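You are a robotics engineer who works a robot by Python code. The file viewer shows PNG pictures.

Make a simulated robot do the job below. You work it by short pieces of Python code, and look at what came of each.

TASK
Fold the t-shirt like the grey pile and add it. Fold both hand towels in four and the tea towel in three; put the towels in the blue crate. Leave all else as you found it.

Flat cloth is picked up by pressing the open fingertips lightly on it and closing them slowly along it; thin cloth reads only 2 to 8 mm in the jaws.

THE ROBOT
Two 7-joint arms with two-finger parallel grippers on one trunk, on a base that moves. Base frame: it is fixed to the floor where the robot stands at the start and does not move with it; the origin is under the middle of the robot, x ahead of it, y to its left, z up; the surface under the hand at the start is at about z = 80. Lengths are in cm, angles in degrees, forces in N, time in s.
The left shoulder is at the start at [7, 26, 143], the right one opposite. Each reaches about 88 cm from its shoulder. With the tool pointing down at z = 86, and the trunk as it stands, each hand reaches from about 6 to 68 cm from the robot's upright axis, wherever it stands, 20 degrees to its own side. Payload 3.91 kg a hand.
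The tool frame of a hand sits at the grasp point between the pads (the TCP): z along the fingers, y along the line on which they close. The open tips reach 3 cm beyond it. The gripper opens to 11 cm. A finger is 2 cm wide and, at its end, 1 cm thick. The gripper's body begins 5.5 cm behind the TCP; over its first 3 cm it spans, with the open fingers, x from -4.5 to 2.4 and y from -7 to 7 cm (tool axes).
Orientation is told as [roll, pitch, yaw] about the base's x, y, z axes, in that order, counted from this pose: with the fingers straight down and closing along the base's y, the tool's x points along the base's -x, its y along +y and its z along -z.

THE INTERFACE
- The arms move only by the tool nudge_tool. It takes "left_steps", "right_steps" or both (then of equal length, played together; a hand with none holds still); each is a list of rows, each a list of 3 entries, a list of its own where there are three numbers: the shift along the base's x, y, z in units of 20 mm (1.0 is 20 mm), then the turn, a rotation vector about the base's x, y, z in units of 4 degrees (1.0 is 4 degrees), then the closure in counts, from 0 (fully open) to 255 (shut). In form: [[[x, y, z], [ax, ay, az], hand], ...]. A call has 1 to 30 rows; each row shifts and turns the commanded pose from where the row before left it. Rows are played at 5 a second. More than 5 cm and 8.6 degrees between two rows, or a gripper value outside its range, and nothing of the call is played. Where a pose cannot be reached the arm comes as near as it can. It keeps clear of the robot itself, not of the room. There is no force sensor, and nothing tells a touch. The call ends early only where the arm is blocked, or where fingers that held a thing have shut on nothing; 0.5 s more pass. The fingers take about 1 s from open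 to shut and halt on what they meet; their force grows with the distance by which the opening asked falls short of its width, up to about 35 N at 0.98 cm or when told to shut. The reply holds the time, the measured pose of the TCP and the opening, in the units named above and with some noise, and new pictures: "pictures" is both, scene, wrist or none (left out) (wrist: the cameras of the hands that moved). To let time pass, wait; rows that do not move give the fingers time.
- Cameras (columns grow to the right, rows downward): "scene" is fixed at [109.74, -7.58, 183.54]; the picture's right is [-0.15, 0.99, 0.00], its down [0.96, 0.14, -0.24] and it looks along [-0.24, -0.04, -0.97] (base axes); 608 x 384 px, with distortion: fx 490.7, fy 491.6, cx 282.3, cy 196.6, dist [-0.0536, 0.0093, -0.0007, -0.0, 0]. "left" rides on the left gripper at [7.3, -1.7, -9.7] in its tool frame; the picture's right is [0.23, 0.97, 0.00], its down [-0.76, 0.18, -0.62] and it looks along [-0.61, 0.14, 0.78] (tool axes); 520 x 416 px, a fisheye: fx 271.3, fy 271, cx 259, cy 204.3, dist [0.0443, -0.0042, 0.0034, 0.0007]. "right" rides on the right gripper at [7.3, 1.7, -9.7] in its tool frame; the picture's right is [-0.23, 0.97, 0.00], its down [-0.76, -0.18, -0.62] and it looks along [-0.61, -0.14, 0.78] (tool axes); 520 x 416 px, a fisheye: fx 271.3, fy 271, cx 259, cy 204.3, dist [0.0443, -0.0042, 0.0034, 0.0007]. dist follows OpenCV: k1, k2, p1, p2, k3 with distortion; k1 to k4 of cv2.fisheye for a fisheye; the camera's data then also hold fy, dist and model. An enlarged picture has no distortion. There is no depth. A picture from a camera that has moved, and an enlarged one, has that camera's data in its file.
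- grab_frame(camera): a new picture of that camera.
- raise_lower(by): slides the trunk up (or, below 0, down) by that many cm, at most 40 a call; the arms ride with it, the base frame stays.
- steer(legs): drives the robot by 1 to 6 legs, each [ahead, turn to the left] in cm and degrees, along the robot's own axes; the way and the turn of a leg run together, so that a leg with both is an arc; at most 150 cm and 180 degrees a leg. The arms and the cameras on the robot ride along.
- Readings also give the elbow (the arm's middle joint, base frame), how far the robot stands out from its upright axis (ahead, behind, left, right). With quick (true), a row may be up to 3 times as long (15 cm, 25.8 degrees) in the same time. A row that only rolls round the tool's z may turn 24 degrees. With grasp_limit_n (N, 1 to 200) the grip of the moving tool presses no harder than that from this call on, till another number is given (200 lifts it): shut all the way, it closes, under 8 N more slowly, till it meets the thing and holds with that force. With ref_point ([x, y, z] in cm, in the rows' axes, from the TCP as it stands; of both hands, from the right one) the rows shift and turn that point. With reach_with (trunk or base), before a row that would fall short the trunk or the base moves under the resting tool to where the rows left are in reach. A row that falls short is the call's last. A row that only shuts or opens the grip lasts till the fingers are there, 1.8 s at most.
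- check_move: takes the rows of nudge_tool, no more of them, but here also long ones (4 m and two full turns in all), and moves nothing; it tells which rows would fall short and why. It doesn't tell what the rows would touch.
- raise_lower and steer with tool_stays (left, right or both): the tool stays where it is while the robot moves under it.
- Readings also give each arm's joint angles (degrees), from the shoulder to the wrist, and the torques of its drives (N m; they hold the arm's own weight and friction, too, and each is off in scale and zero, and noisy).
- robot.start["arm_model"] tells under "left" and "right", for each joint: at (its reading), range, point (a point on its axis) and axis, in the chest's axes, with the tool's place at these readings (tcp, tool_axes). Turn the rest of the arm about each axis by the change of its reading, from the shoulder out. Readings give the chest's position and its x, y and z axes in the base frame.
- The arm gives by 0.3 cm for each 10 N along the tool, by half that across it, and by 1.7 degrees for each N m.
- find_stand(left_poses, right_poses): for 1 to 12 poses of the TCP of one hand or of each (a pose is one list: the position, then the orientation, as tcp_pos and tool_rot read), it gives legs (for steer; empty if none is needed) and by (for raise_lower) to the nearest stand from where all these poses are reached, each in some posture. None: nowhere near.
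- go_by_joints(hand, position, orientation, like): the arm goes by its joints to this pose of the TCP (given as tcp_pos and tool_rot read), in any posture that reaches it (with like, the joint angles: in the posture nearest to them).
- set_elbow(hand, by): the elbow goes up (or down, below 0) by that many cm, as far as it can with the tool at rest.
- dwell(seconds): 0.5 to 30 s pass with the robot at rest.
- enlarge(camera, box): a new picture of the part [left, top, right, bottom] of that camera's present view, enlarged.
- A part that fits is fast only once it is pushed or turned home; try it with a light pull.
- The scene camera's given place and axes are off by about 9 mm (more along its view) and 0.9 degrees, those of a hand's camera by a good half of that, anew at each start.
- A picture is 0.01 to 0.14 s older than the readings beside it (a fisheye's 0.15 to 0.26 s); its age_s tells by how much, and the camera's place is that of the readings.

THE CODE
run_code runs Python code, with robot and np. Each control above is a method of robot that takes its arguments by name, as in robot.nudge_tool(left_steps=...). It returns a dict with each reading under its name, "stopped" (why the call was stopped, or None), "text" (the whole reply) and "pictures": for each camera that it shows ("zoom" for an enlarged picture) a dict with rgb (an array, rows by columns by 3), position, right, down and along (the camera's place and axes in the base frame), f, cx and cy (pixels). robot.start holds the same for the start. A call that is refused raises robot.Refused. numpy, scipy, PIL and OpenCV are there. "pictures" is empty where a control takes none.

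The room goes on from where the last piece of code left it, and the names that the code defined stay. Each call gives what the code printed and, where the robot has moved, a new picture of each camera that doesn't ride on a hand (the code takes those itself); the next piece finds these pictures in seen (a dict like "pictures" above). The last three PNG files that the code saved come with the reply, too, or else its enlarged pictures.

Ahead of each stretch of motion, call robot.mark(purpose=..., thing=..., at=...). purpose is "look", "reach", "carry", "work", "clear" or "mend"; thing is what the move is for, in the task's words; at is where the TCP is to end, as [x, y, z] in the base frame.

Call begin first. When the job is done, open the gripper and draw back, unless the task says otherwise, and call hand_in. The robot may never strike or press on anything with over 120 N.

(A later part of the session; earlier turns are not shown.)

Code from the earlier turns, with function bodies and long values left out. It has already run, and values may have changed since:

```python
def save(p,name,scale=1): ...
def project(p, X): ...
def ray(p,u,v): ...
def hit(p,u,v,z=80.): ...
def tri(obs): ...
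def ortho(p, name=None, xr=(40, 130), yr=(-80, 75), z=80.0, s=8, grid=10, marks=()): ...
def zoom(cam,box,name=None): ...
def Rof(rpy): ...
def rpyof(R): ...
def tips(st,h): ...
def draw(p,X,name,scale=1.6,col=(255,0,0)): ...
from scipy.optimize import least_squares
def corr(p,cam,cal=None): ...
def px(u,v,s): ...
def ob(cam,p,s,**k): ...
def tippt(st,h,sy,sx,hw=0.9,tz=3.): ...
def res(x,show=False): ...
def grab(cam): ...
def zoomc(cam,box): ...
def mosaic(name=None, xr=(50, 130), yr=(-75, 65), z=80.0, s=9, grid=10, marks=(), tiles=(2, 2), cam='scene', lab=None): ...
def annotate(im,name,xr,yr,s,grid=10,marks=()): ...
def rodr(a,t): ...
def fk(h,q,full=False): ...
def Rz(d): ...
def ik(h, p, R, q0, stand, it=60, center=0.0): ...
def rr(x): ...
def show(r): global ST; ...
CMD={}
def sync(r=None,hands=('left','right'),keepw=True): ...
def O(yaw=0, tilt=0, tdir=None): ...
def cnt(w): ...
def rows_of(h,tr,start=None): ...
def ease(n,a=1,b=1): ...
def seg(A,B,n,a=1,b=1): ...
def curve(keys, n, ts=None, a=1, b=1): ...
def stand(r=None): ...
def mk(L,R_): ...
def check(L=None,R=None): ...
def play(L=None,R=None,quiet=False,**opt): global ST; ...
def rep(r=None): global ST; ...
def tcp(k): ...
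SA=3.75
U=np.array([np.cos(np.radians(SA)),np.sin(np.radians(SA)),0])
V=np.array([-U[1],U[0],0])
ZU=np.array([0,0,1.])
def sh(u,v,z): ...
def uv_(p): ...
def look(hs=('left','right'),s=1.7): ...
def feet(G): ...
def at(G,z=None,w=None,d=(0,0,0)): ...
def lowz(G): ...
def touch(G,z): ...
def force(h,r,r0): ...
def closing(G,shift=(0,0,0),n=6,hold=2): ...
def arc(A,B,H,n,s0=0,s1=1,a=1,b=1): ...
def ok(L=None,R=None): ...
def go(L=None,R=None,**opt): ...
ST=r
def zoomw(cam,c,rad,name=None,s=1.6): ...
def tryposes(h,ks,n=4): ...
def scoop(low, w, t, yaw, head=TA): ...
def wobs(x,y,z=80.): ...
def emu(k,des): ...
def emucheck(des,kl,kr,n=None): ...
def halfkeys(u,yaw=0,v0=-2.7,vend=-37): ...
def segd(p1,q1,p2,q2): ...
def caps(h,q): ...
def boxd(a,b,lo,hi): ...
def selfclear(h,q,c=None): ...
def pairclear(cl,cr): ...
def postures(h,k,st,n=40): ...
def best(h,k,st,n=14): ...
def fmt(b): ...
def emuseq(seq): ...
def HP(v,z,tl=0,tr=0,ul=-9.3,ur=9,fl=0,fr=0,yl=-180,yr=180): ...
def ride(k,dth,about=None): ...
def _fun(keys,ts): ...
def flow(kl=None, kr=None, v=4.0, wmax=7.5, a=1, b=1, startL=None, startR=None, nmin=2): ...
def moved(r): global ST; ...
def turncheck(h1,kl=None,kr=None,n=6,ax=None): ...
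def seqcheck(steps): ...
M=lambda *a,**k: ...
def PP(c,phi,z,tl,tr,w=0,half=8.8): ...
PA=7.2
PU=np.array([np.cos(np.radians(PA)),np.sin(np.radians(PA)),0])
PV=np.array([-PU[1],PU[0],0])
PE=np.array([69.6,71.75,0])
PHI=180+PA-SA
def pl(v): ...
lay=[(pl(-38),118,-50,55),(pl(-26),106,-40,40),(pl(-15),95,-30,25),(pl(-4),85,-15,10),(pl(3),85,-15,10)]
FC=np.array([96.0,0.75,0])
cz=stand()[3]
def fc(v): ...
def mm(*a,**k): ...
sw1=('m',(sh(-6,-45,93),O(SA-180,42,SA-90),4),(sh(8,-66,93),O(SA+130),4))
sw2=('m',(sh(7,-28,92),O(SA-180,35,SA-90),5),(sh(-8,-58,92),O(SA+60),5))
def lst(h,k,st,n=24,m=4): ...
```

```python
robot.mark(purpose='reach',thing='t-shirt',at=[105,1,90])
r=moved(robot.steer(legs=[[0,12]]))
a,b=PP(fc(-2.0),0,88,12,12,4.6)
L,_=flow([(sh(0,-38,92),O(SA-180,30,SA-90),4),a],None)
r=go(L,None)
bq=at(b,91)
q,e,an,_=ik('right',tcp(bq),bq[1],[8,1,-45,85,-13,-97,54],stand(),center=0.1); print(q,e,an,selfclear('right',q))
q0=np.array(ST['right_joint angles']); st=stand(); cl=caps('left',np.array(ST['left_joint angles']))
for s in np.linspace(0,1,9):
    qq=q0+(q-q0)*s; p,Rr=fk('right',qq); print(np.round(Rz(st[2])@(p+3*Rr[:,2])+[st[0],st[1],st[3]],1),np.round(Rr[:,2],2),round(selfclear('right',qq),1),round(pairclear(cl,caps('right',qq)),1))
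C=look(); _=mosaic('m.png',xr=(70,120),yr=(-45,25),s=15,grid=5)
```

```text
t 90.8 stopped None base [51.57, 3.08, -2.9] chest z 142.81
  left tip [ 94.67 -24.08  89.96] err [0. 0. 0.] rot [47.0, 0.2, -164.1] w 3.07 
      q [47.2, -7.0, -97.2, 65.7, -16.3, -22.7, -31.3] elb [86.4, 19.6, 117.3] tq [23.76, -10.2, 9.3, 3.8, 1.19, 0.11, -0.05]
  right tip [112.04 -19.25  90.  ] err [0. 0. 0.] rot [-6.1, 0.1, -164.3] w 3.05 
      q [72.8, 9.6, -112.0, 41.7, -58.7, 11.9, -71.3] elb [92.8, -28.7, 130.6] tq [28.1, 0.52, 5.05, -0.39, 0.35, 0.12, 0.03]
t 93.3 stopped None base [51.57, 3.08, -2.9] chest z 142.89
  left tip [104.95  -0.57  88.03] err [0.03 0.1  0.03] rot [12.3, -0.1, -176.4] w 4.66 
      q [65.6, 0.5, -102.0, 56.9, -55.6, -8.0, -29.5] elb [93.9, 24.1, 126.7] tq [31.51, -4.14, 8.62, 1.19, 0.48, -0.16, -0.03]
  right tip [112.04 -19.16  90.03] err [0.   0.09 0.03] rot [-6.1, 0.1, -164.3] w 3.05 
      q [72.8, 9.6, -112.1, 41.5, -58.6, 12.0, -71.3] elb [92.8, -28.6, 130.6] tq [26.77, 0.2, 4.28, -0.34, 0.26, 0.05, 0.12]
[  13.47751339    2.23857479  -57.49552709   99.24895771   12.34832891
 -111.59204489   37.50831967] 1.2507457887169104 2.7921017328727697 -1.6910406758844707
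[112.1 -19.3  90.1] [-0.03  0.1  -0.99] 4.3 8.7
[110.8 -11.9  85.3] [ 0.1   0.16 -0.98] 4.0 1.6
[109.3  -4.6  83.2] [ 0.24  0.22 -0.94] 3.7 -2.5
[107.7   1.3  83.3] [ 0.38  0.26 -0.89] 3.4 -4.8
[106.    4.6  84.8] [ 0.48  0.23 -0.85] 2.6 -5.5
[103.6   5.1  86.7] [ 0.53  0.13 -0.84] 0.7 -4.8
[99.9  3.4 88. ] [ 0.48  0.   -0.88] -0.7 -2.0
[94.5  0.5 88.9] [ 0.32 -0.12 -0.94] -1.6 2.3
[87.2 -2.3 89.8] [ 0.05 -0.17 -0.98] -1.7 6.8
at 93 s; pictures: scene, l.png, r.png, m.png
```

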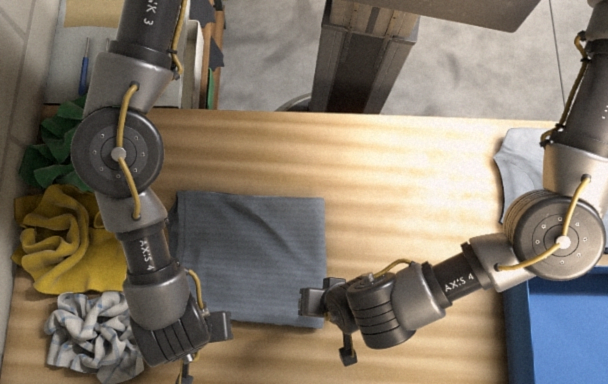

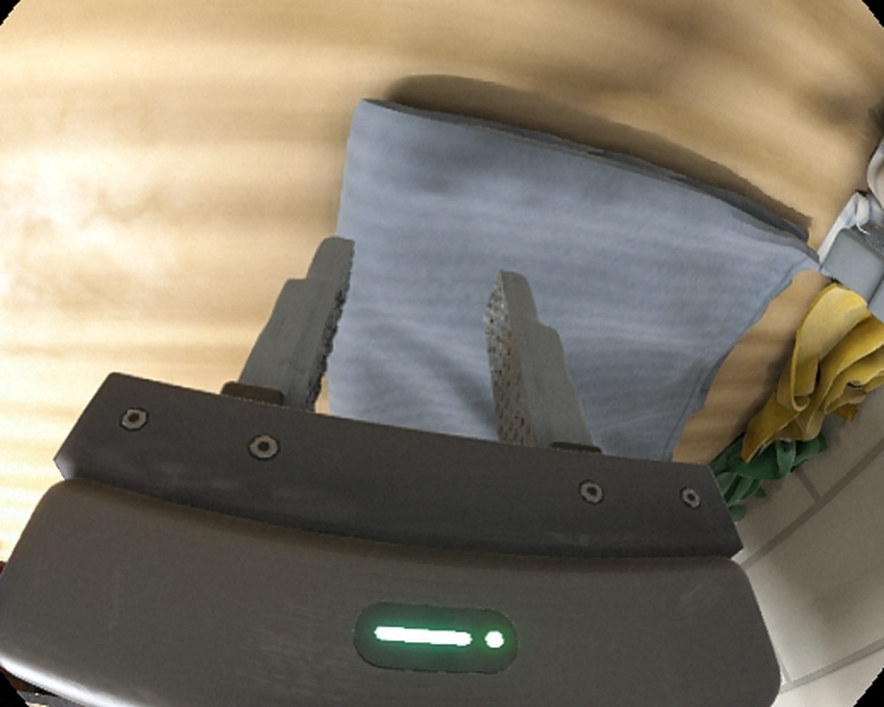

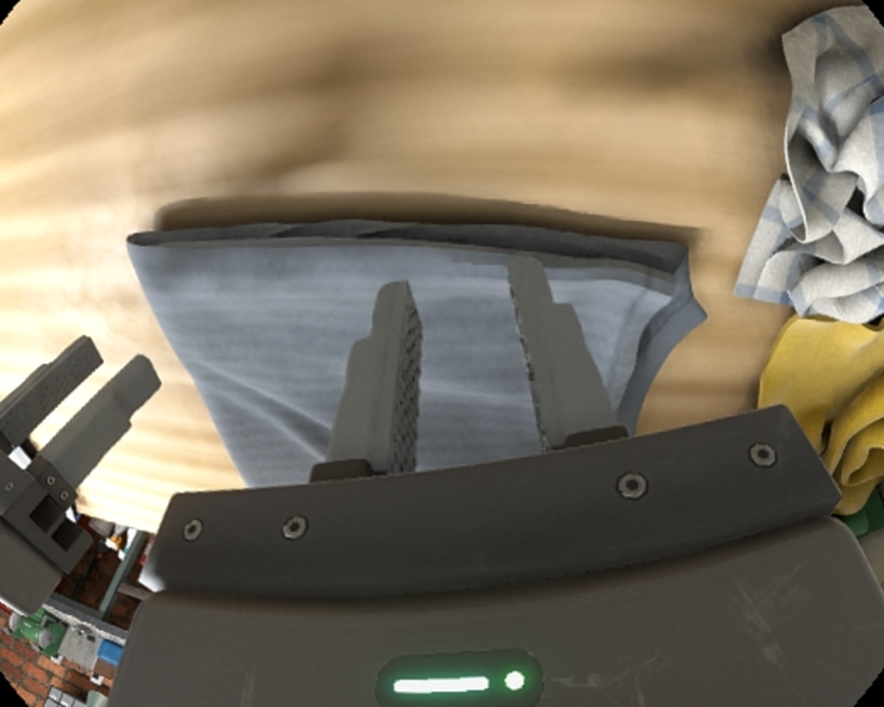

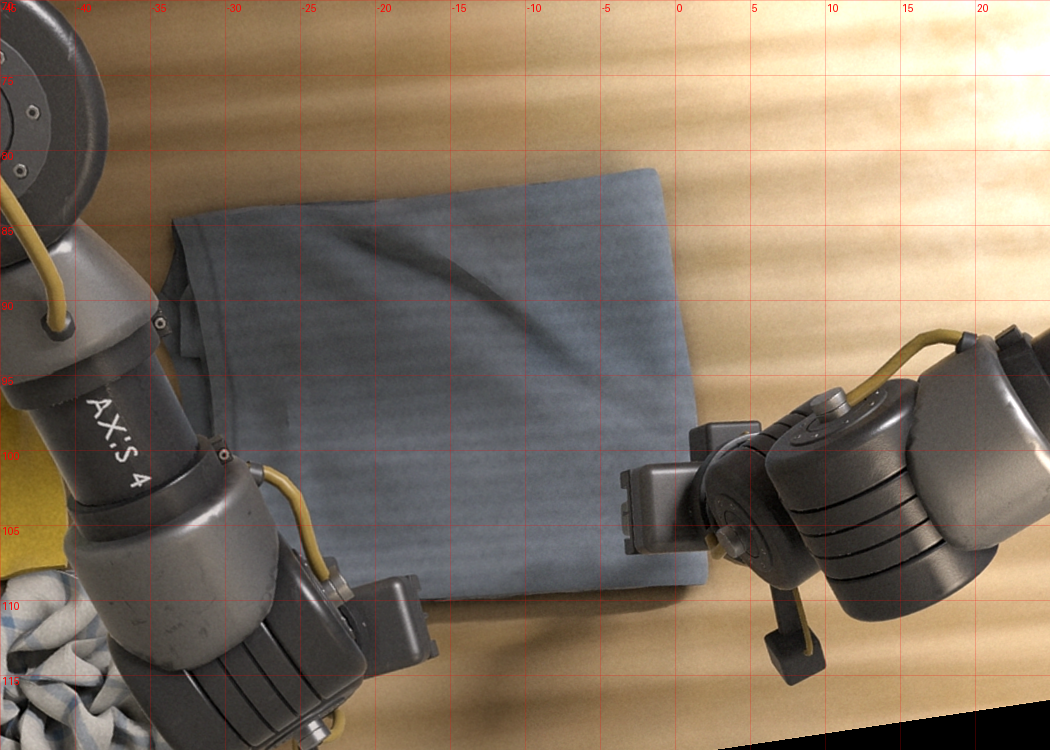

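```python
def mm2(c,phi,z,tl,tr,dy=0,w=0):
    a,b=PP(c,phi,z,tl,tr,w,9.0); return ('m',a,(b[0],Rz(dy)@b[1],b[2]))
FC=np.array([95.35,0.55,0]); hold=CMD['left']
for dy in (5,15):
    steps=[('m',hold,(np.array([98,-20,88.]),O(100),4)),('m',hold,(np.array([88,-10,86.]),O(30,-8,-60),4)),mm2(fc(-2),3,85,12,4,dy),mm2(fc(-2),3,80.5,12,11,dy),mm2(fc(-4),3,80.5,12,11,dy),mm2(fc(-6),3,88,20,-10,dy*.7),mm2(fc(-9),3,100,35,-35),mm2(fc(-10),3,116,50,-50),
       mm2(fc(-6)+U*4,30,116,50,-25),mm2(fc(0)+U*10,60,116,50,15),mm2(fc(2)+U*14,90,116,55,55)]
    print(dy,seqcheck(steps))
```

```text
5 every row is in reach
15 every row is in reach
at 93 s; pictures: scene
```

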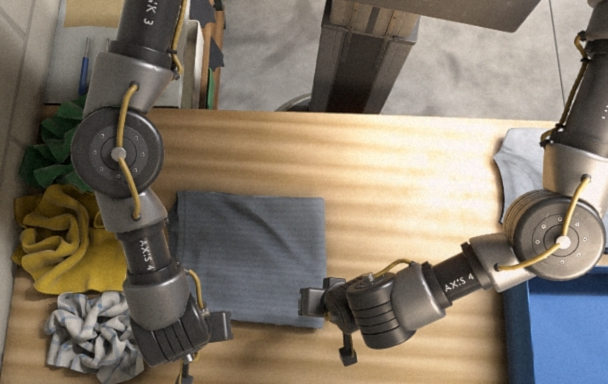

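```python
def rel(k,s_from,s_to):
    Rr=Rz(s_to[2]-s_from[2]); return (Rr@(np.array(k[0])-[s_from[0],s_from[1],0])+[s_to[0],s_to[1],0],Rr@k[1],k[2])
b_=ST['robot x, y, heading']; cur=(b_[0],b_[1],b_[2],stand()[3]); dy=5
first=[('m',hold,(np.array([98,-20,88.]),O(100),4)),('m',hold,(np.array([88,-10,86.]),O(30,-8,-60),4)),mm2(fc(-2),3,85,12,4,dy),mm2(fc(-2),3,80.5,12,11,dy),mm2(fc(-6),3,88,20,-10,dy*.7),mm2(fc(-9),3,100,35,-35),mm2(fc(-10),3,117,50,-50),
       mm2(fc(-6)+U*4,30,117,50,-25),mm2(fc(-2)+U*9,60,117,50,15),mm2(fc(-2)+U*11,85,117,50,50)]
def seq2(fin,steps):
    seq=[(cur,s[1],s[2]) for s in first]+[(fin,s[1],s[2]) for s in steps]; return emuseq(seq)
for fin in [(28,41,35),(30,37,40),(31,33,45),(28,44,27)]:
    fin=fin+(cur[3],); c0=(rel(first[-1][1],cur,fin)[0]+rel(first[-1][2],cur,fin)[0])/2; p0=85+fin[2]-cur[2]
    st_=pl(-39); steps=[mm2(c0*.6+st_*.4,p0*.55+PHI*.45,118,10,55),mm2(c0*.25+st_*.75,p0*.15+PHI*.85,118,-35,55),mm2(st_,PHI,117,-50,55),mm2(pl(-27),PHI,106,-45,45),mm2(pl(-15),PHI,95,-35,30),mm2(pl(-4),PHI,85.5,-25,20),mm2(pl(2),PHI,85,-25,20)]
    print(fin,np.round(c0),seq2(fin,steps))
```

```text
(28, 41, 35, 142.89) [ 74.  72. 117.] every row is in reach
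(30, 37, 40, 142.89) [ 73.  72. 117.] every row is in reach
(31, 33, 45, 142.89) [ 71.  71. 117.] every row is in reach
(28, 44, 27, 142.89) [ 77.  68. 117.] every row is in reach
at 93 s; pictures: scene
```

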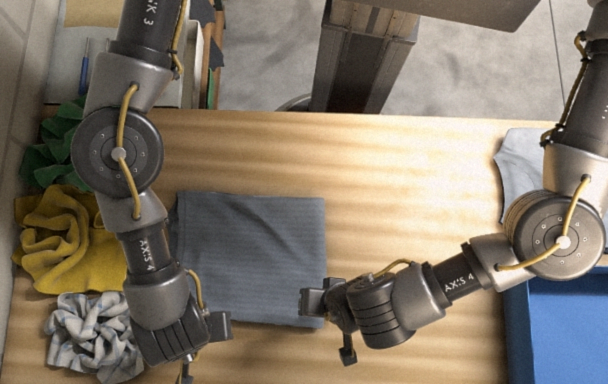

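```python
WP=4.6
GL=(np.array([104.4,1.7+0.3-2.25,80.45]),O(SA-180+1,11,SA-89),WP); GR=(np.array([86.5,-0.6+0.3-2.25,80.45]),O(SA+6,11,SA-84),WP)
_,R=flow(None,[(np.array([98,-20,88.]),O(100),4),(np.array([88,-10,86.5]),O(30,-8,-60),WP),(GR[0]+ZU*4.3,O(SA+6,5,SA-84),WP)])
L=[CMD['left']]*(len(R)-6)+seg(CMD['left'],at(GL,84.7),6)
robot.mark(purpose='reach',thing='t-shirt',at=tcp(GR))
r=go(L,R)
C=look()
ortho(C['left'],'l.png',xr=(96,114),yr=(-10,8),z=81.3,s=32,grid=2,marks=feet(GL))
ortho(C['right'],'r.png',xr=(77,95),yr=(-12,6),z=81.3,s=32,grid=2,marks=feet(GR))
```

```text
t 99.2 stopped None base [51.57, 3.08, -2.9] chest z 142.73
  left tip [104.41  -0.19  84.7 ] err [ 0.01  0.06 -0.  ] rot [11.1, -0.2, -175.4] w 4.66 
      q [62.7, -1.5, -103.9, 51.2, -53.2, -7.6, -31.3] elb [92.8, 22.9, 124.8] tq [32.35, -3.58, 8.31, 1.42, 0.32, -0.12, -0.03]
  right tip [86.51 -2.45 84.77] err [0.01 0.1  0.02] rot [-5.1, 0.0, 9.5] w 4.54 
      q [57.4, 0.1, -107.1, 85.8, -76.2, -32.7, 165.9] elb [88.7, -22.1, 121.6] tq [18.83, -4.06, 6.85, 3.58, -0.16, 0.08, 0.08]
at 99 s; pictures: scene, l.png, r.png
```

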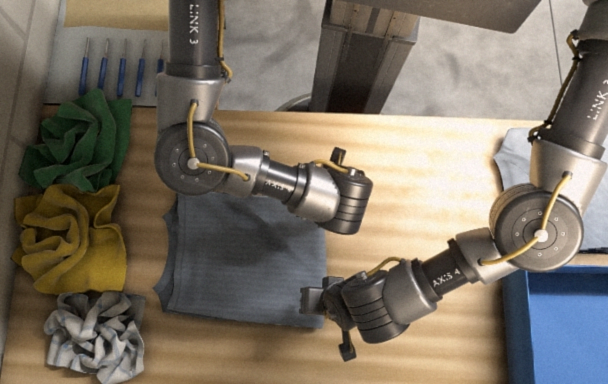

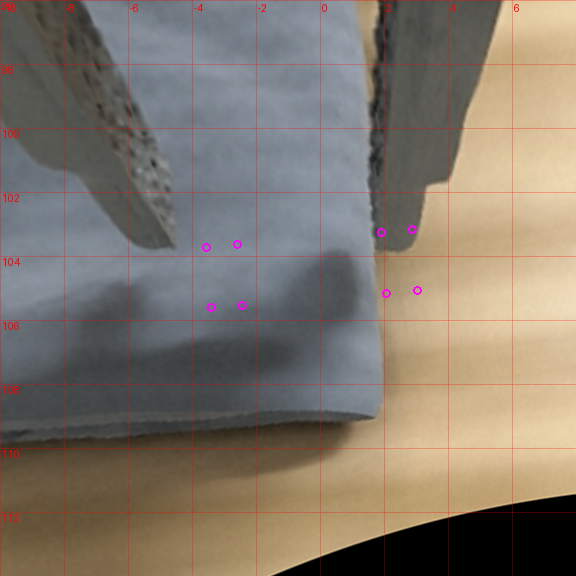

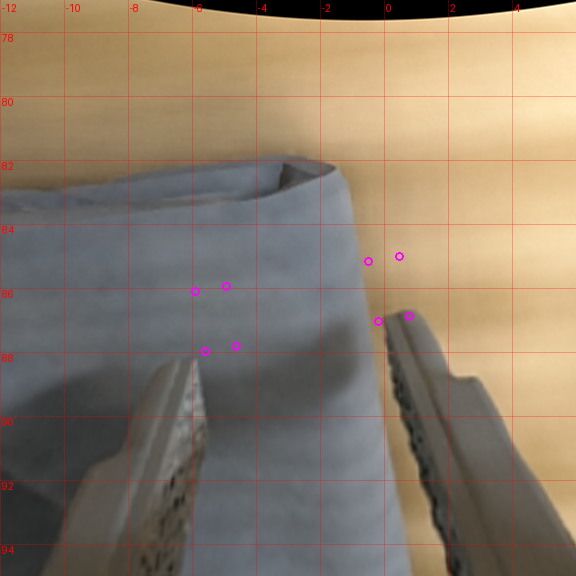

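```python
GL=at(GL,d=V*.3); GR=at(GR,d=V*.3)
L,R=flow([GL],[GR],v=1.6); r0=ST
L+=[GL]+closing(GL,-V*1.3+ZU*.15,6,2); R+=[GR]+closing(GR,-V*1.3+ZU*.15,6,2)
r=go(L,R)
print(force('left',r,r0),force('right',r,r0))
C=look()
```

```text
t 102.1 stopped None base [51.57, 3.08, -2.9] chest z 142.74
  left tip [104.44  -1.18  80.84] err [-0.03  0.07  0.24] rot [11.2, 0.0, -175.4] w 0.77 
      q [58.5, -8.0, -107.1, 35.9, -48.9, -2.3, -37.3] elb [90.5, 18.8, 122.6] tq [27.29, -5.45, 5.44, 1.05, 0.63, -0.17, -0.04]
  right tip [86.57 -3.21 80.95] err [0.   0.34 0.35] rot [-10.9, 0.0, 10.0] w 0.72 
      q [53.9, -4.1, -110.4, 74.4, -75.0, -34.1, 161.4] elb [87.2, -19.3, 119.7] tq [15.56, -1.61, 3.37, 2.95, -0.49, 0.15, 0.08]
[  1.2  -3.5 -14.8] [ -0.6  -3.1 -10.5]
at 102 s; pictures: scene, l.png, r.png
```

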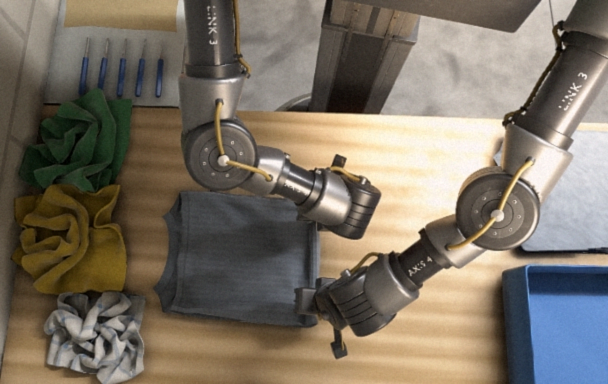

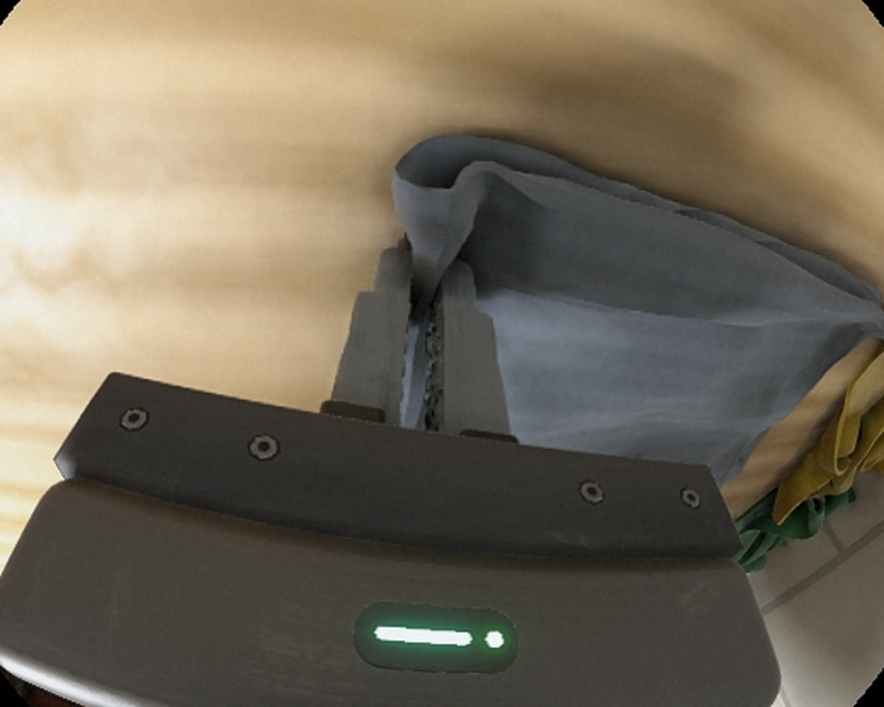

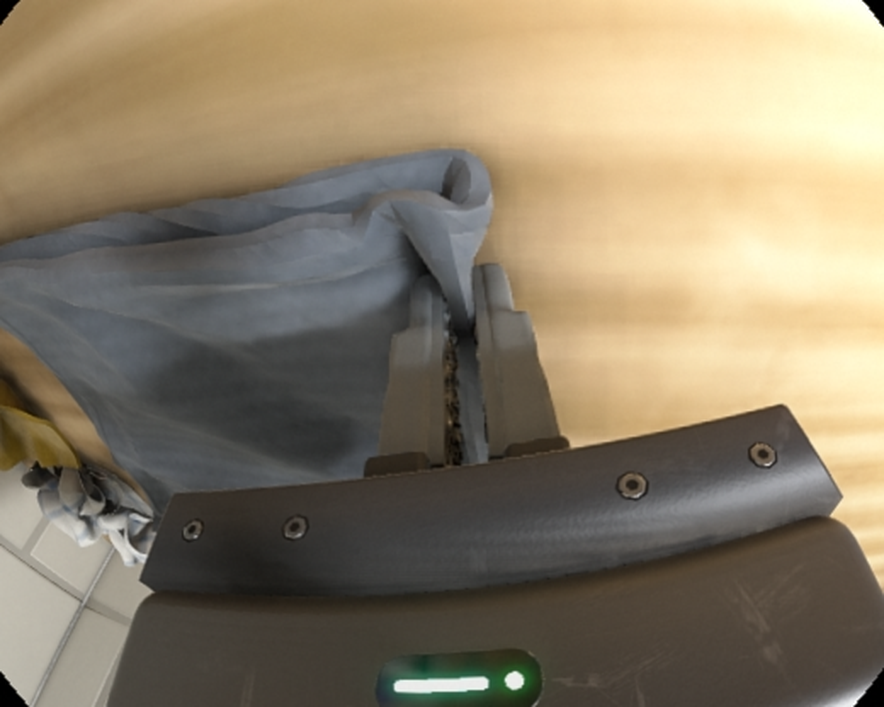

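```python
FC=(CMD['left'][0]+CMD['right'][0])/2*[1,1,0]
def mm2(c,phi,z,tl,tr,dy=0,w=0):
    a,b=PP(c,phi,z,tl,tr,w,9.08); return ('m',a,(b[0],Rz(dy)@b[1],b[2]))
ks=[mm2(fc(-3),3.5,88,18,-8,3),mm2(fc(-7),3.5,100,30,-30),mm2(fc(-11),3.5,112,42,-42),mm2(fc(-12),3.5,120,50,-50)]
L,R=flow([k[1] for k in ks],[k[2] for k in ks],v=2.6)
robot.mark(purpose='carry',thing='t-shirt',at=tcp(L[-1]))
r=go(L,R)
C=look(); _=mosaic('m.png',xr=(70,120),yr=(-45,25),s=15,grid=5)
```

```text
t 106.2 stopped None base [51.57, 3.08, -2.9] chest z 142.84
  left tip [105.32 -13.19 120.08] err [0.01 0.04 0.08] rot [50.0, -0.3, -172.6] w 0.72 
      q [77.0, 12.1, -76.1, 92.9, -51.0, -8.1, -8.7] elb [96.9, 31.7, 135.1] tq [33.71, -1.4, 13.83, 1.3, 1.66, -0.19, -0.06]
  right tip [ 87.25 -15.45 119.98] err [-0.04  0.07 -0.02] rot [49.8, -0.1, 7.4] w 0.67 
      q [75.9, 63.3, -78.3, 131.6, -50.0, 20.4, 153.7] elb [74.8, -56.8, 138.7] tq [14.97, 2.73, 7.59, 1.51, 1.86, 0.62, -0.06]
at 107 s; pictures: scene, l.png, r.png, m.png
```

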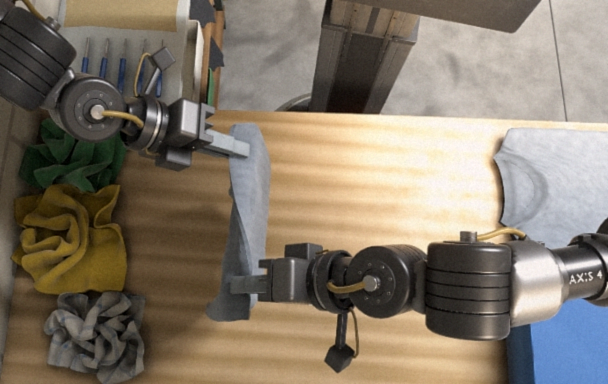

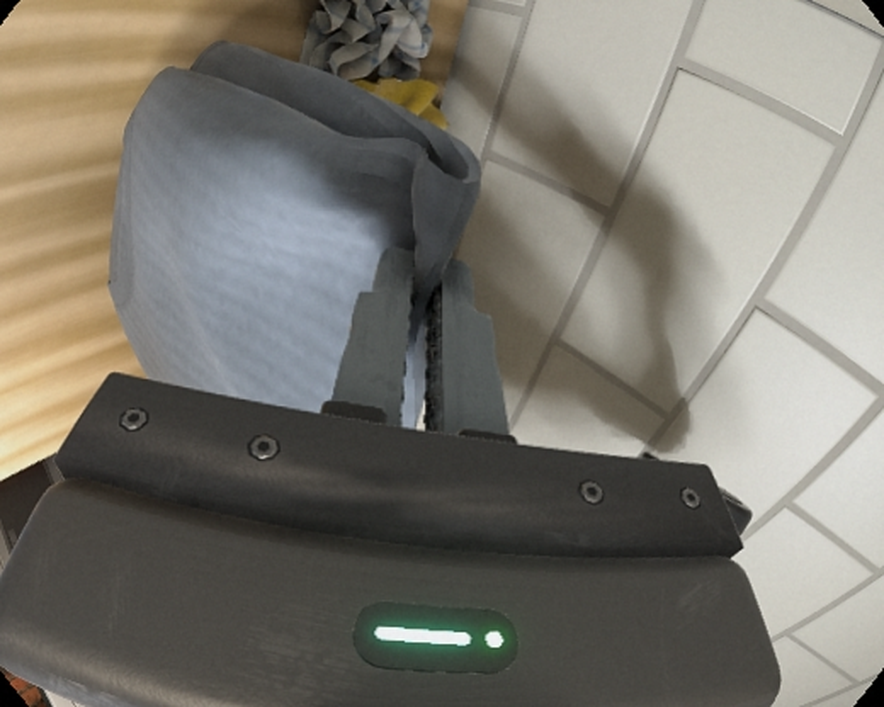

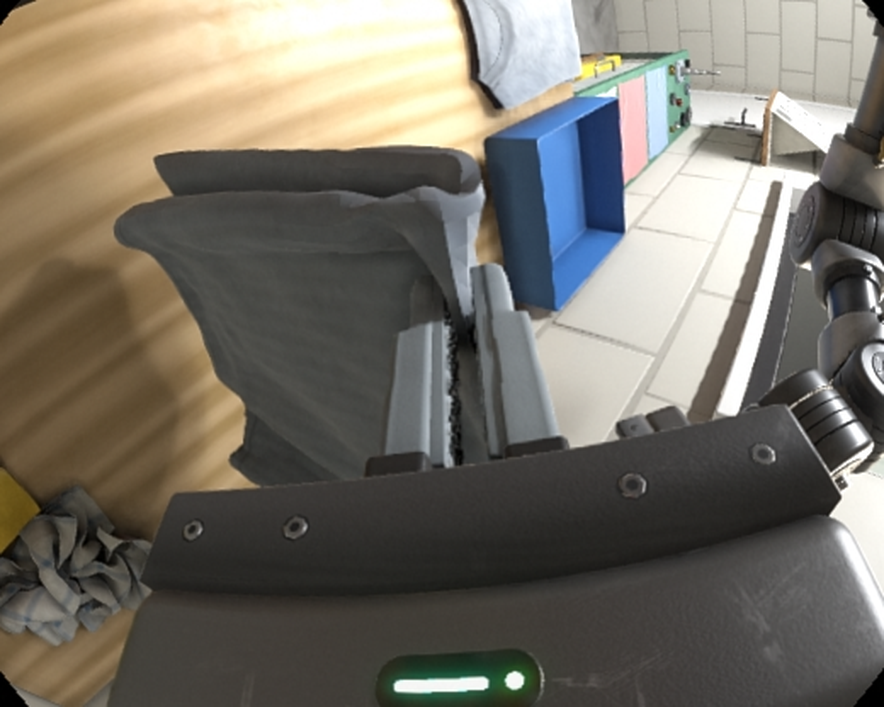

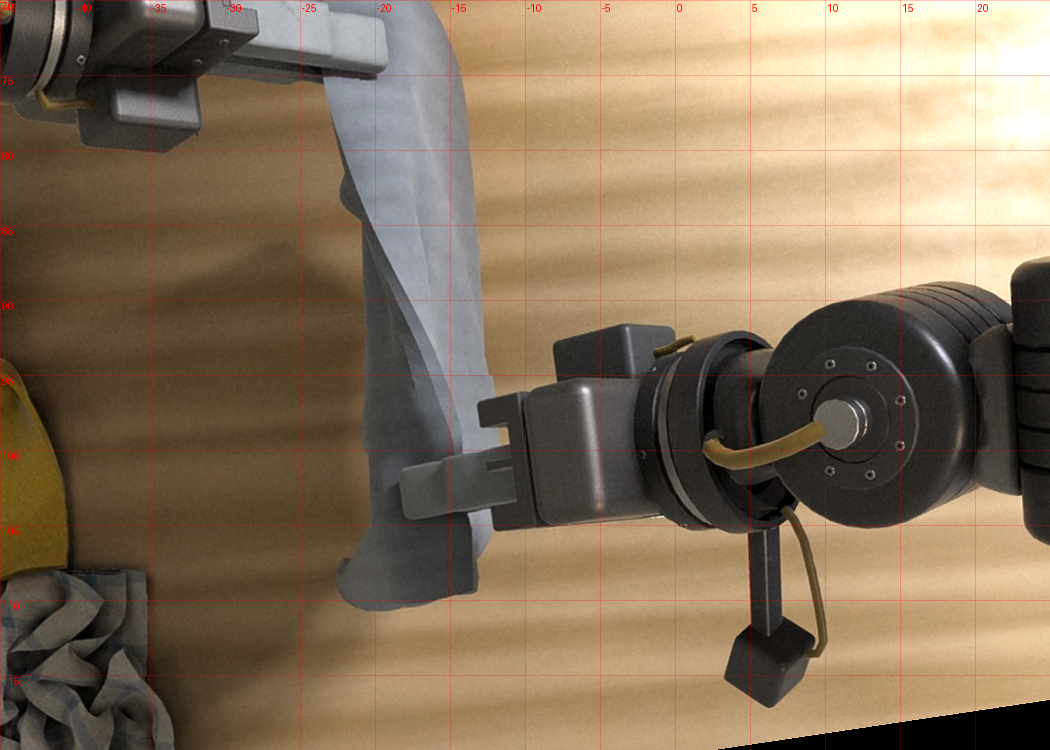

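```python
ks=[mm2(fc(-5)+U*3,30,120,50,-25),mm2(fc(0)+U*7,60,120.5,50,15),mm2(fc(1)+U*9.5,85,121,50,50)]
L,R=flow([k[1] for k in ks],[k[2] for k in ks],v=2.6,wmax=7)
robot.mark(purpose='carry',thing='t-shirt',at=tcp(L[-1]))
r=go(L,R)
def drive_end(legs,b=None,path=False):
    x,y,h=b or ST['robot x, y, heading']; out=[]
    for d,t in legs:
        for i in range(20):
            hm=np.radians(h+t/40); x+=d/20*np.cos(hm); y+=d/20*np.sin(hm); h+=t/20; out.append((x,y,h))
    return np.array(out) if path else np.array([x,y,h])
def solve_legs(f,x0,goal):
    s=least_squares(lambda x:np.r_[(drive_end(f(x))-goal),(x-x0)*1e-3],x0); return [[round(float(a),1),round(float(b),1)] for a,b in f(s.x)]
legs=solve_legs(lambda x:[[x[0],0],[4,x[1]],[x[2],38+2.9-x[1]]],np.array([-34,95,36.]),np.array([29.5,38.5,38])); print(legs)
pth=drive_end(legs,path=True); b=ST['robot x, y, heading']
for p_ in pth[4::5]: print(np.round(p_),np.round(rel(CMD['left'],b,p_)[0]),np.round(rel(CMD['right'],b,p_)[0]))
C=look()
```

```text
t 112.1 stopped None base [51.57, 3.08, -2.9] chest z 142.76
  left tip [105.14   8.32 121.05] err [0.02 0.02 0.05] rot [50.2, 0.2, -91.4] w 0.72 
      q [118.0, -8.4, -126.4, 128.9, -79.6, -36.5, 142.2] elb [93.0, 18.9, 158.5] tq [26.5, 5.39, 5.99, -0.62, -1.22, -0.58, 0.01]
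  right tip [104.67  -9.76 120.99] err [-0.06  0.1  -0.01] rot [-50.0, -0.1, 89.0] w 0.65 
      q [119.7, -4.4, -130.4, 131.4, -72.5, -41.5, 135.3] elb [91.1, -19.8, 159.6] tq [21.8, 3.39, 3.13, 0.03, -1.27, -0.5, -0.03]
[[-38.5, 0.0], [4.0, 96.5], [35.3, -55.6]]
[42.  4. -3.] [ 96.   9. 121.] [ 95.  -9. 121.]
[32.  4. -3.] [ 86.   9. 121.] [ 86.  -9. 121.]
[23.  5. -3.] [ 76.  10. 121.] [ 76.  -8. 121.]
[13.  5. -3.] [ 67.  10. 121.] [ 66.  -8. 121.]
[14.  5. 21.] [ 61.  32. 121.] [ 68.  15. 121.]
[15.  6. 45.] [ 47.  49. 121.] [ 60.  37. 121.]
[15.  7. 69.] [ 27.  59. 121.] [ 44.  53. 121.]
[16.  8. 94.] [  4.  60. 121.] [ 22.  62. 121.]
[16. 16. 80.] [ 18.  70. 121.] [ 36.  67. 121.]
[19. 25. 66.] [ 33.  77. 121.] [ 50.  70. 121.]
[23. 32. 52.] [ 50.  79. 121.] [ 65.  68. 121.]
[30. 39. 38.] [ 67.  78. 121.] [ 78.  64. 121.]
at 113 s; pictures: scene, l.png, r.png
```

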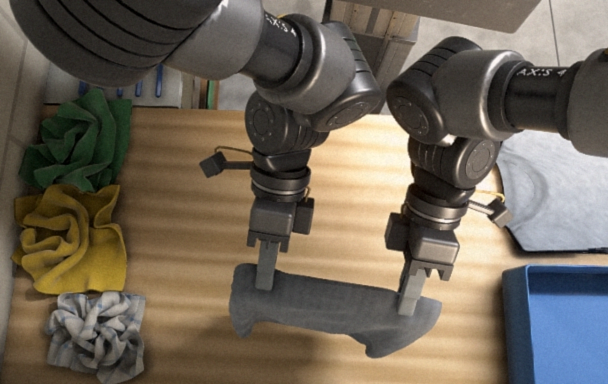

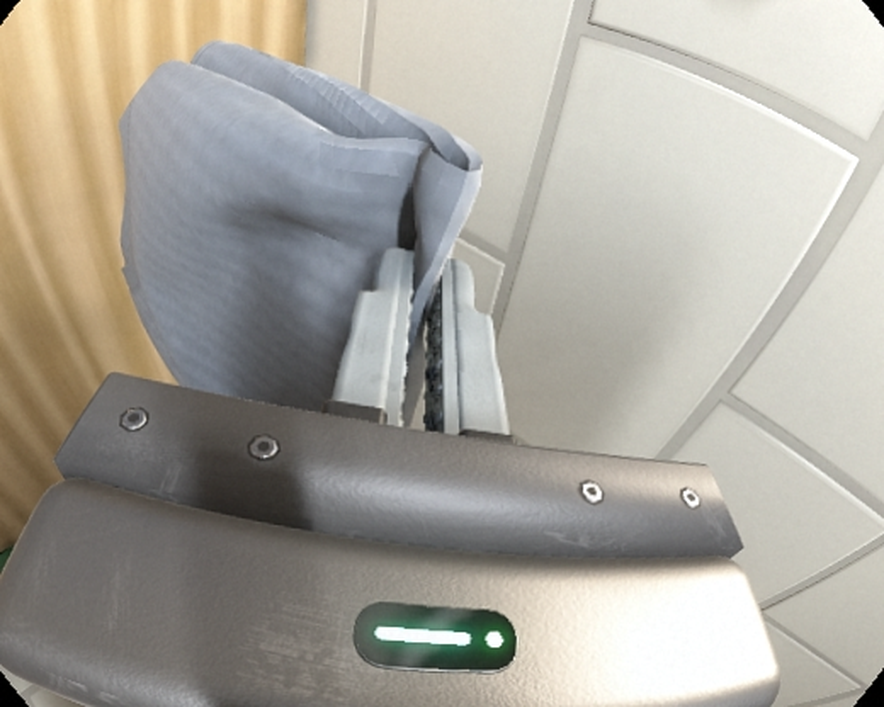

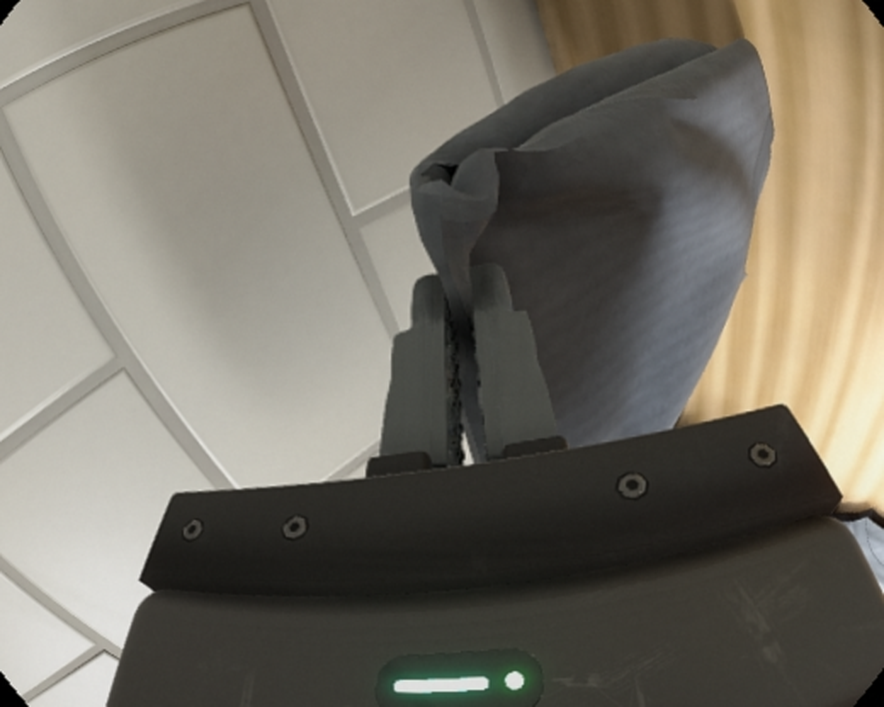

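```python
def laysteps(fin):
    b=ST['robot x, y, heading']; a_=rel(CMD['left'],b,fin); b2=rel(CMD['right'],b,fin); c0=(a_[0]+b2[0])/2
    e=a_[0]-b2[0]; p0=np.degrees(np.arctan2(e[1],e[0]))-SA; st_=pl(-40)
    return [mm2(c0*.62+st_*.38-PU*2,p0*.55+PHI*.45,121,10,55),mm2(c0*.25+st_*.75-PU*1.5,p0*.15+PHI*.85,121,-35,55),mm2(st_,PHI,120,-50,55),mm2(pl(-28),PHI,109,-45,45),mm2(pl(-15),PHI,97,-35,30),mm2(pl(-3),PHI,86,-25,20),mm2(pl(3),PHI,85.5,-25,20)]
fin=(29.5,38.5,38,stand()[3]); t=emuseq([(fin,s[1],s[2]) for s in laysteps(fin)]); print(t)
if 'every row' in t:
    robot.mark(purpose='carry',thing='t-shirt',at=[73,71,123])
    r=moved(robot.steer(legs=legs))
    C=look()
```

```text
right hand would fall short: row 1, 2, 3 (row 1: joint 3, 4 at its end; short by 5.3 cm and 11.0 degrees; other posture ok)
at 113 s; pictures: scene
```

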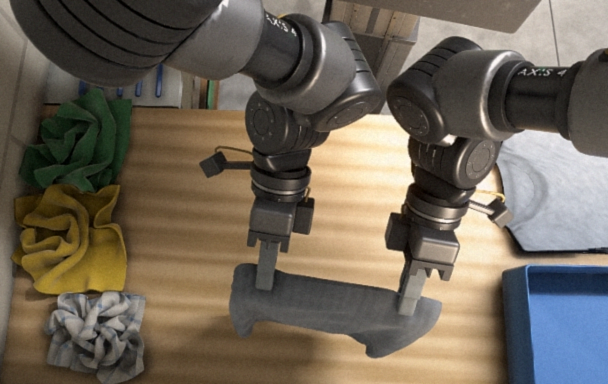

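```python
def laysteps(fin,a=.15,tr=45,z=120):
    b=ST['robot x, y, heading']; a_=rel(CMD['left'],b,fin); b2=rel(CMD['right'],b,fin); c0=(a_[0]+b2[0])/2
    e=a_[0]-b2[0]; p0=np.degrees(np.arctan2(e[1],e[0]))-SA; st_=pl(-40)
    return [mm2(c0*(1-a)+st_*a-PU*1,p0*.5+PHI*.5,z+.5,10,tr),mm2(c0*.5+st_*.5-PU*1,p0*.1+PHI*.9,z,-30,tr+5),mm2(st_,PHI,z-1,-50,55),mm2(pl(-28),PHI,108,-45,45),mm2(pl(-15),PHI,96.5,-35,30),mm2(pl(-3),PHI,86,-25,20),mm2(pl(3),PHI,85.5,-25,20)]
for fin in [(29.5,38.5,38),(27,41,32),(26,43,27)]:
  for a,tr in ((.1,50),(.15,40),(.1,65)):
    f=fin+(stand()[3],); print(fin,a,tr,emuseq([(f,s[1],s[2]) for s in laysteps(f,a,tr)]))
```

```text
(29.5, 38.5, 38) 0.1 50 every row is in reach
(29.5, 38.5, 38) 0.15 40 every row is in reach
(29.5, 38.5, 38) 0.1 65 every row is in reach
(27, 41, 32) 0.1 50 every row is in reach
(27, 41, 32) 0.15 40 every row is in reach
(27, 41, 32) 0.1 65 every row is in reach
(26, 43, 27) 0.1 50 every row is in reach
(26, 43, 27) 0.15 40 every row is in reach
(26, 43, 27) 0.1 65 every row is in reach
at 113 s; pictures: scene
```

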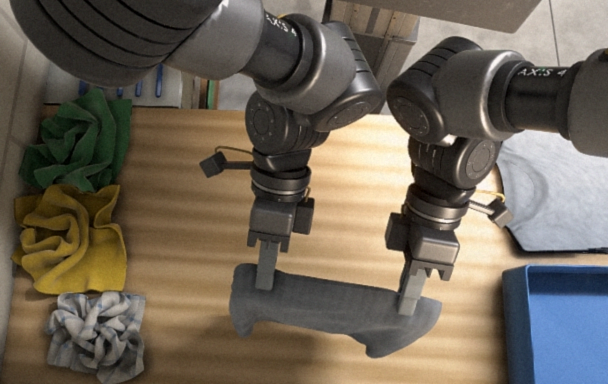

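```python
legs=solve_legs(lambda x:[[x[0],0],[4,x[1]],[x[2],36+2.9-x[1]]],np.array([-34,95,36.]),np.array([27.5,39,36])); print(legs)
robot.mark(purpose='carry',thing='t-shirt',at=[70,70,123])
r=moved(robot.steer(legs=legs))
C=look()
```

```text
[[-41.0, 0.0], [4.0, 97.5], [36.0, -58.6]]
t 123.2 stopped None base [28.46, 38.96, 35.7] chest z 142.76
  left tip [ 66.89  76.28 121.07] err [0. 0. 0.] rot [50.1, -0.1, -52.8] w 0.72 
      q [117.9, -8.1, -126.2, 128.9, -79.5, -36.5, 141.9] elb [50.8, 77.1, 158.5] tq [26.93, 3.56, 6.05, -0.27, -1.24, -0.61, -0.04]
  right tip [ 77.76  61.8  121.05] err [0. 0. 0.] rot [-50.1, 0.1, 127.0] w 0.62 
      q [119.7, -5.0, -130.5, 131.4, -73.1, -41.1, 136.4] elb [73.2, 45.7, 159.6] tq [20.82, 3.24, 3.88, -0.35, -1.11, -0.46, 0.19]
at 124 s; pictures: scene, l.png, r.png
```

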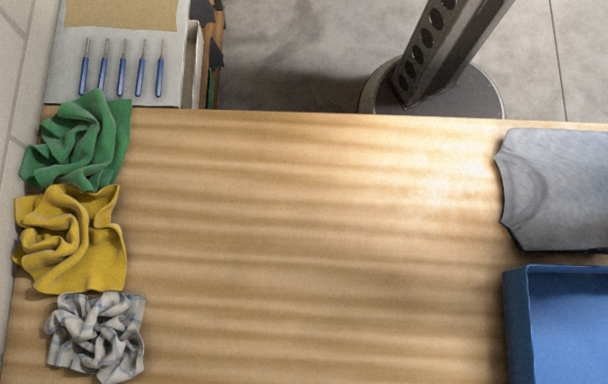

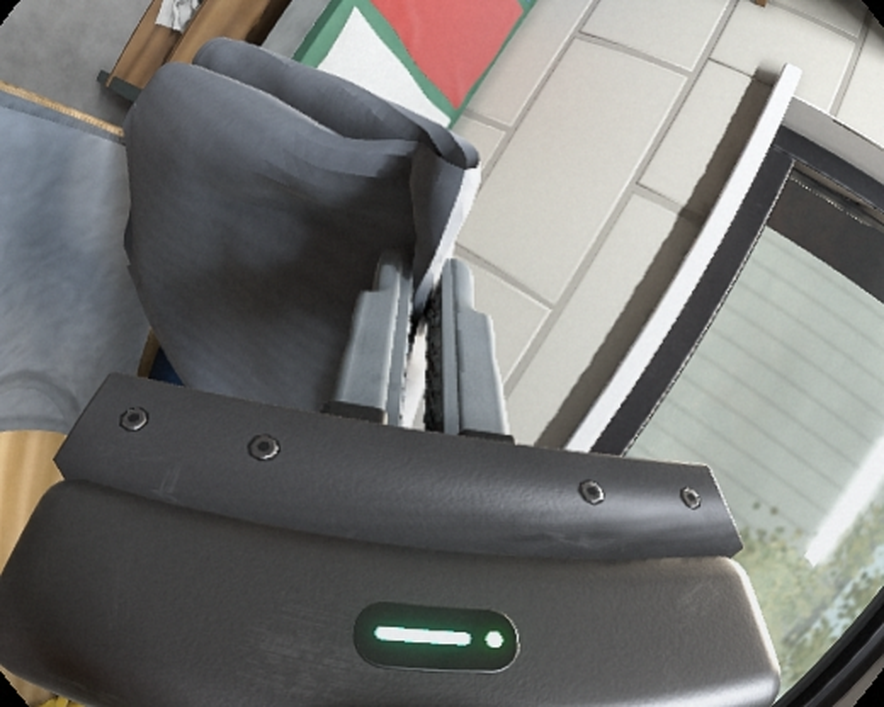

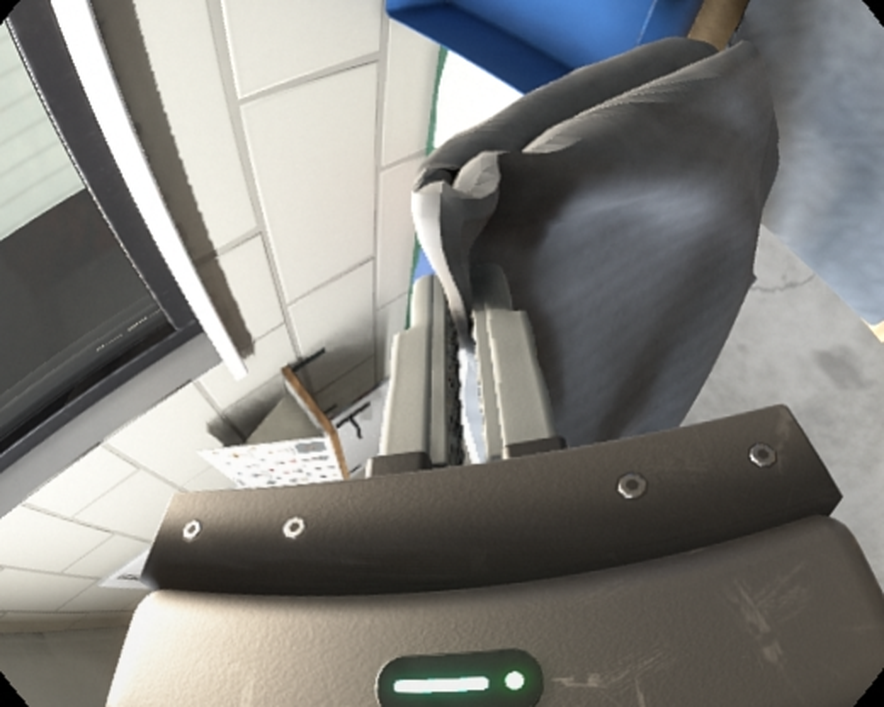

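```python
b=ST['robot x, y, heading']; ks=laysteps(tuple(b),.1,52,120.5)[:3]
L,R=flow([k[1] for k in ks],[k[2] for k in ks],v=2.8,wmax=7); print(len(L))
robot.mark(purpose='carry',thing='t-shirt',at=tcp(R[-1]))
r=go(L,R)
C=look(); z1=zoomc('scene',[400,40,608,290]); save(z1,'z1.png',2)
```

```text
23
t 129.1 stopped None base [28.46, 38.96, 35.7] chest z 142.75
  left tip [ 65.73  30.88 119.46] err [ 0.12 -0.05 -0.04] rot [-49.7, 0.0, 7.2] w 0.67 
      q [82.1, -13.1, -89.8, 99.8, -44.0, -0.6, 171.0] elb [54.7, 75.3, 137.8] tq [25.99, -2.18, 13.79, 1.45, 1.69, 0.05, 0.02]
  right tip [ 83.7   33.13 119.5 ] err [ 0.08 -0.08  0.  ] rot [-54.9, 0.0, -173.0] w 0.62 
      q [98.6, 94.9, -110.5, 122.9, -33.0, 22.4, -26.9] elb [71.2, -9.3, 141.6] tq [8.82, -3.32, 8.56, 2.04, 1.91, 0.37, -0.03]
at 130 s; pictures: scene, l.png, r.png, z1.png
```

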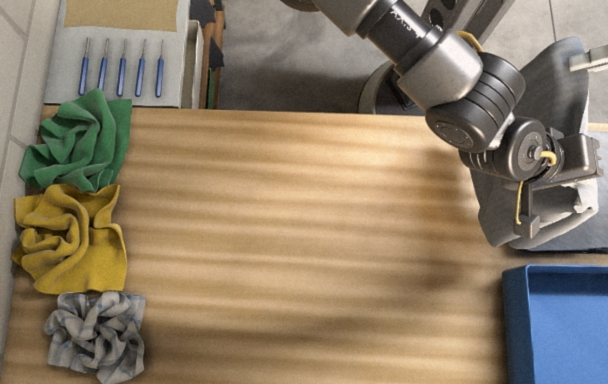

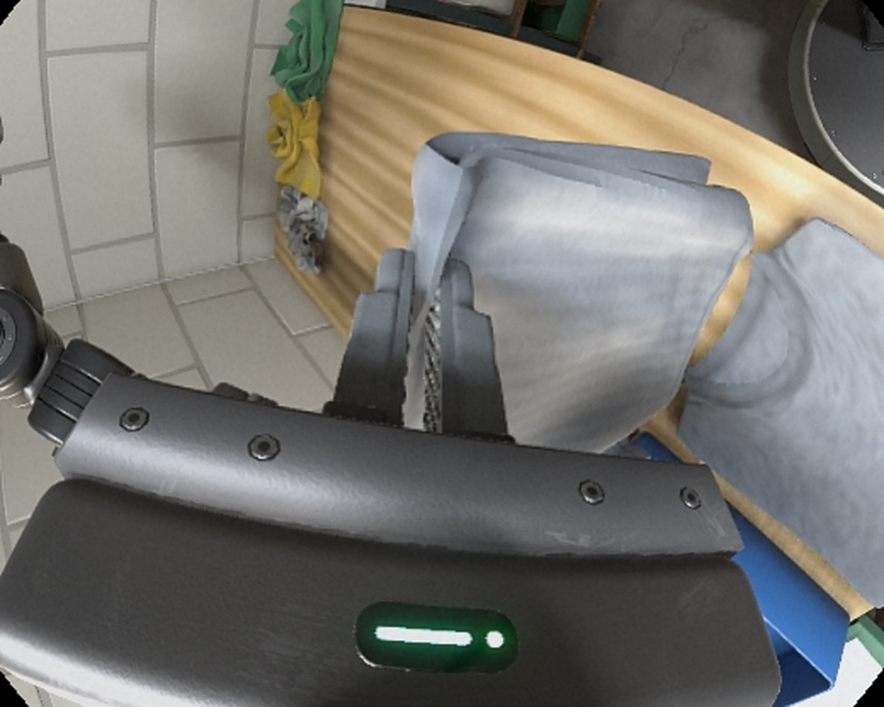

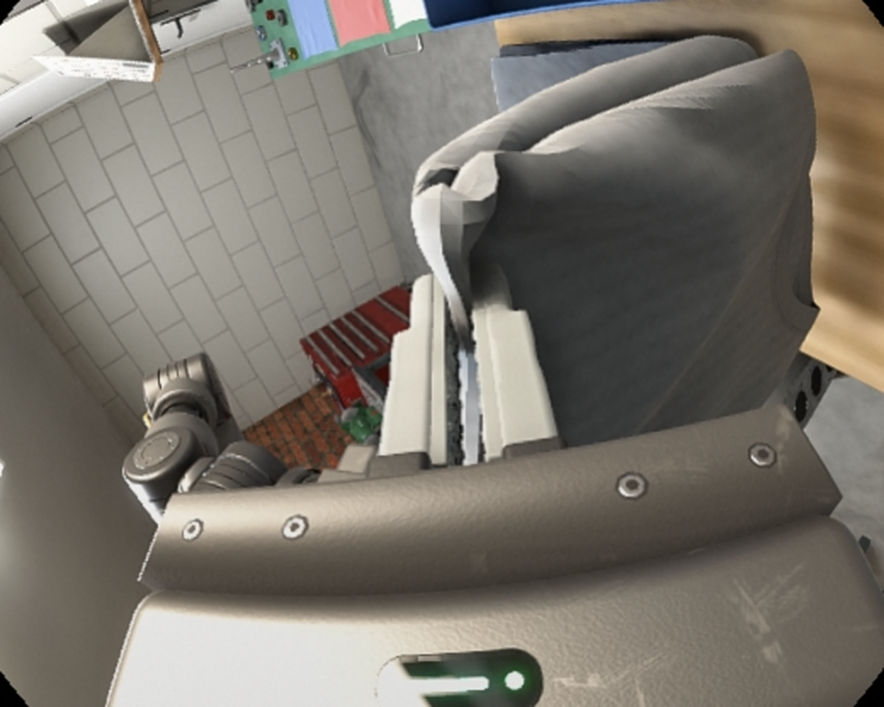

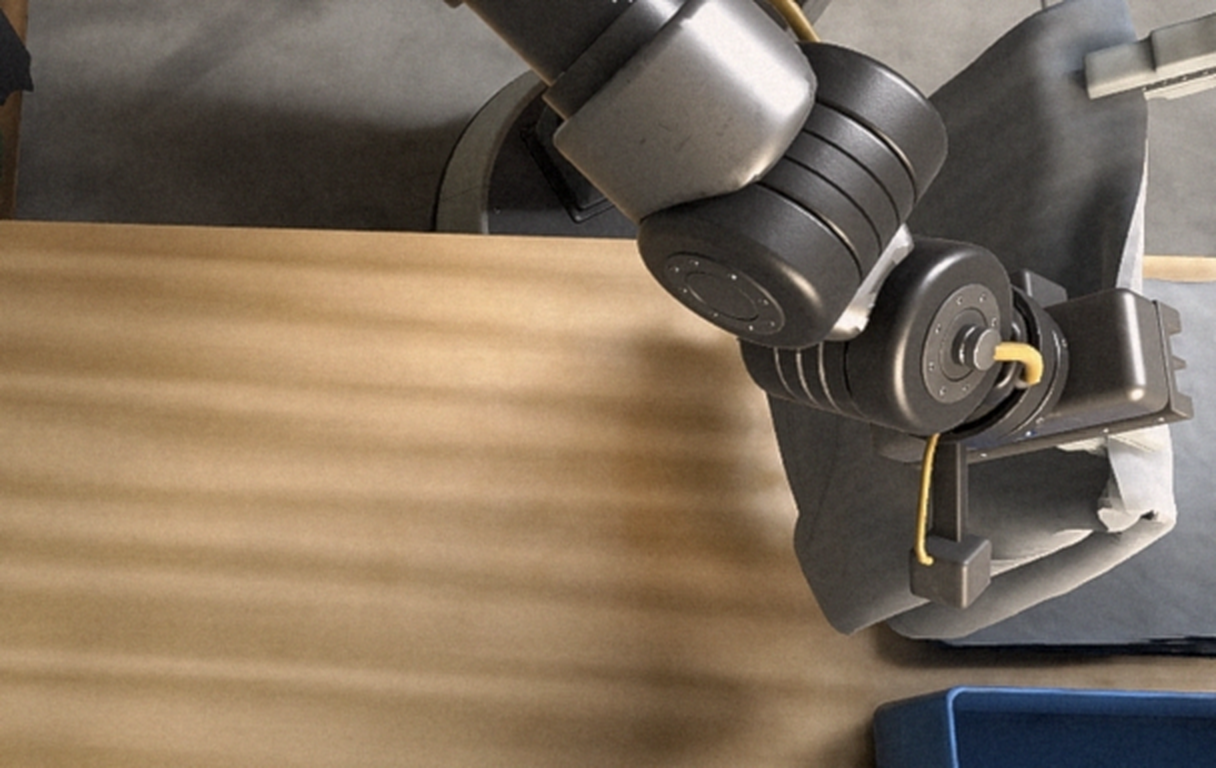

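```python
print('shoulder',tri([(z1,*px(848,635,2)),(C['right'],*px(790,50,1.7))]))
print('collar',tri([(z1,*px(794,545,2)),(C['right'],*px(815,150,1.7))]))
print('hem',tri([(z1,*px(900,632,2)),(C['right'],*px(738,41,1.7))]))
z2=zoomc('left',[330,60,480,290]); save(z2,'z2.png',1.6)
z3=zoomc('right',[360,5,515,220]); save(z3,'z3.png',1.6)
```

```text
shoulder (array([87.81723839, 34.84472098, 84.93922714]), [np.float64(0.15444920182789135), np.float64(0.15444920182790625)])
collar (array([80.68102495, 31.72030359, 82.88830868]), [np.float64(0.680257944197963), np.float64(0.6802579441979606)])
hem (array([87.69685874, 38.00381314, 86.95241706]), [np.float64(0.6830841401908685), np.float64(0.6830841401908819)])
at 130 s; pictures: z2.png, z3.png
```

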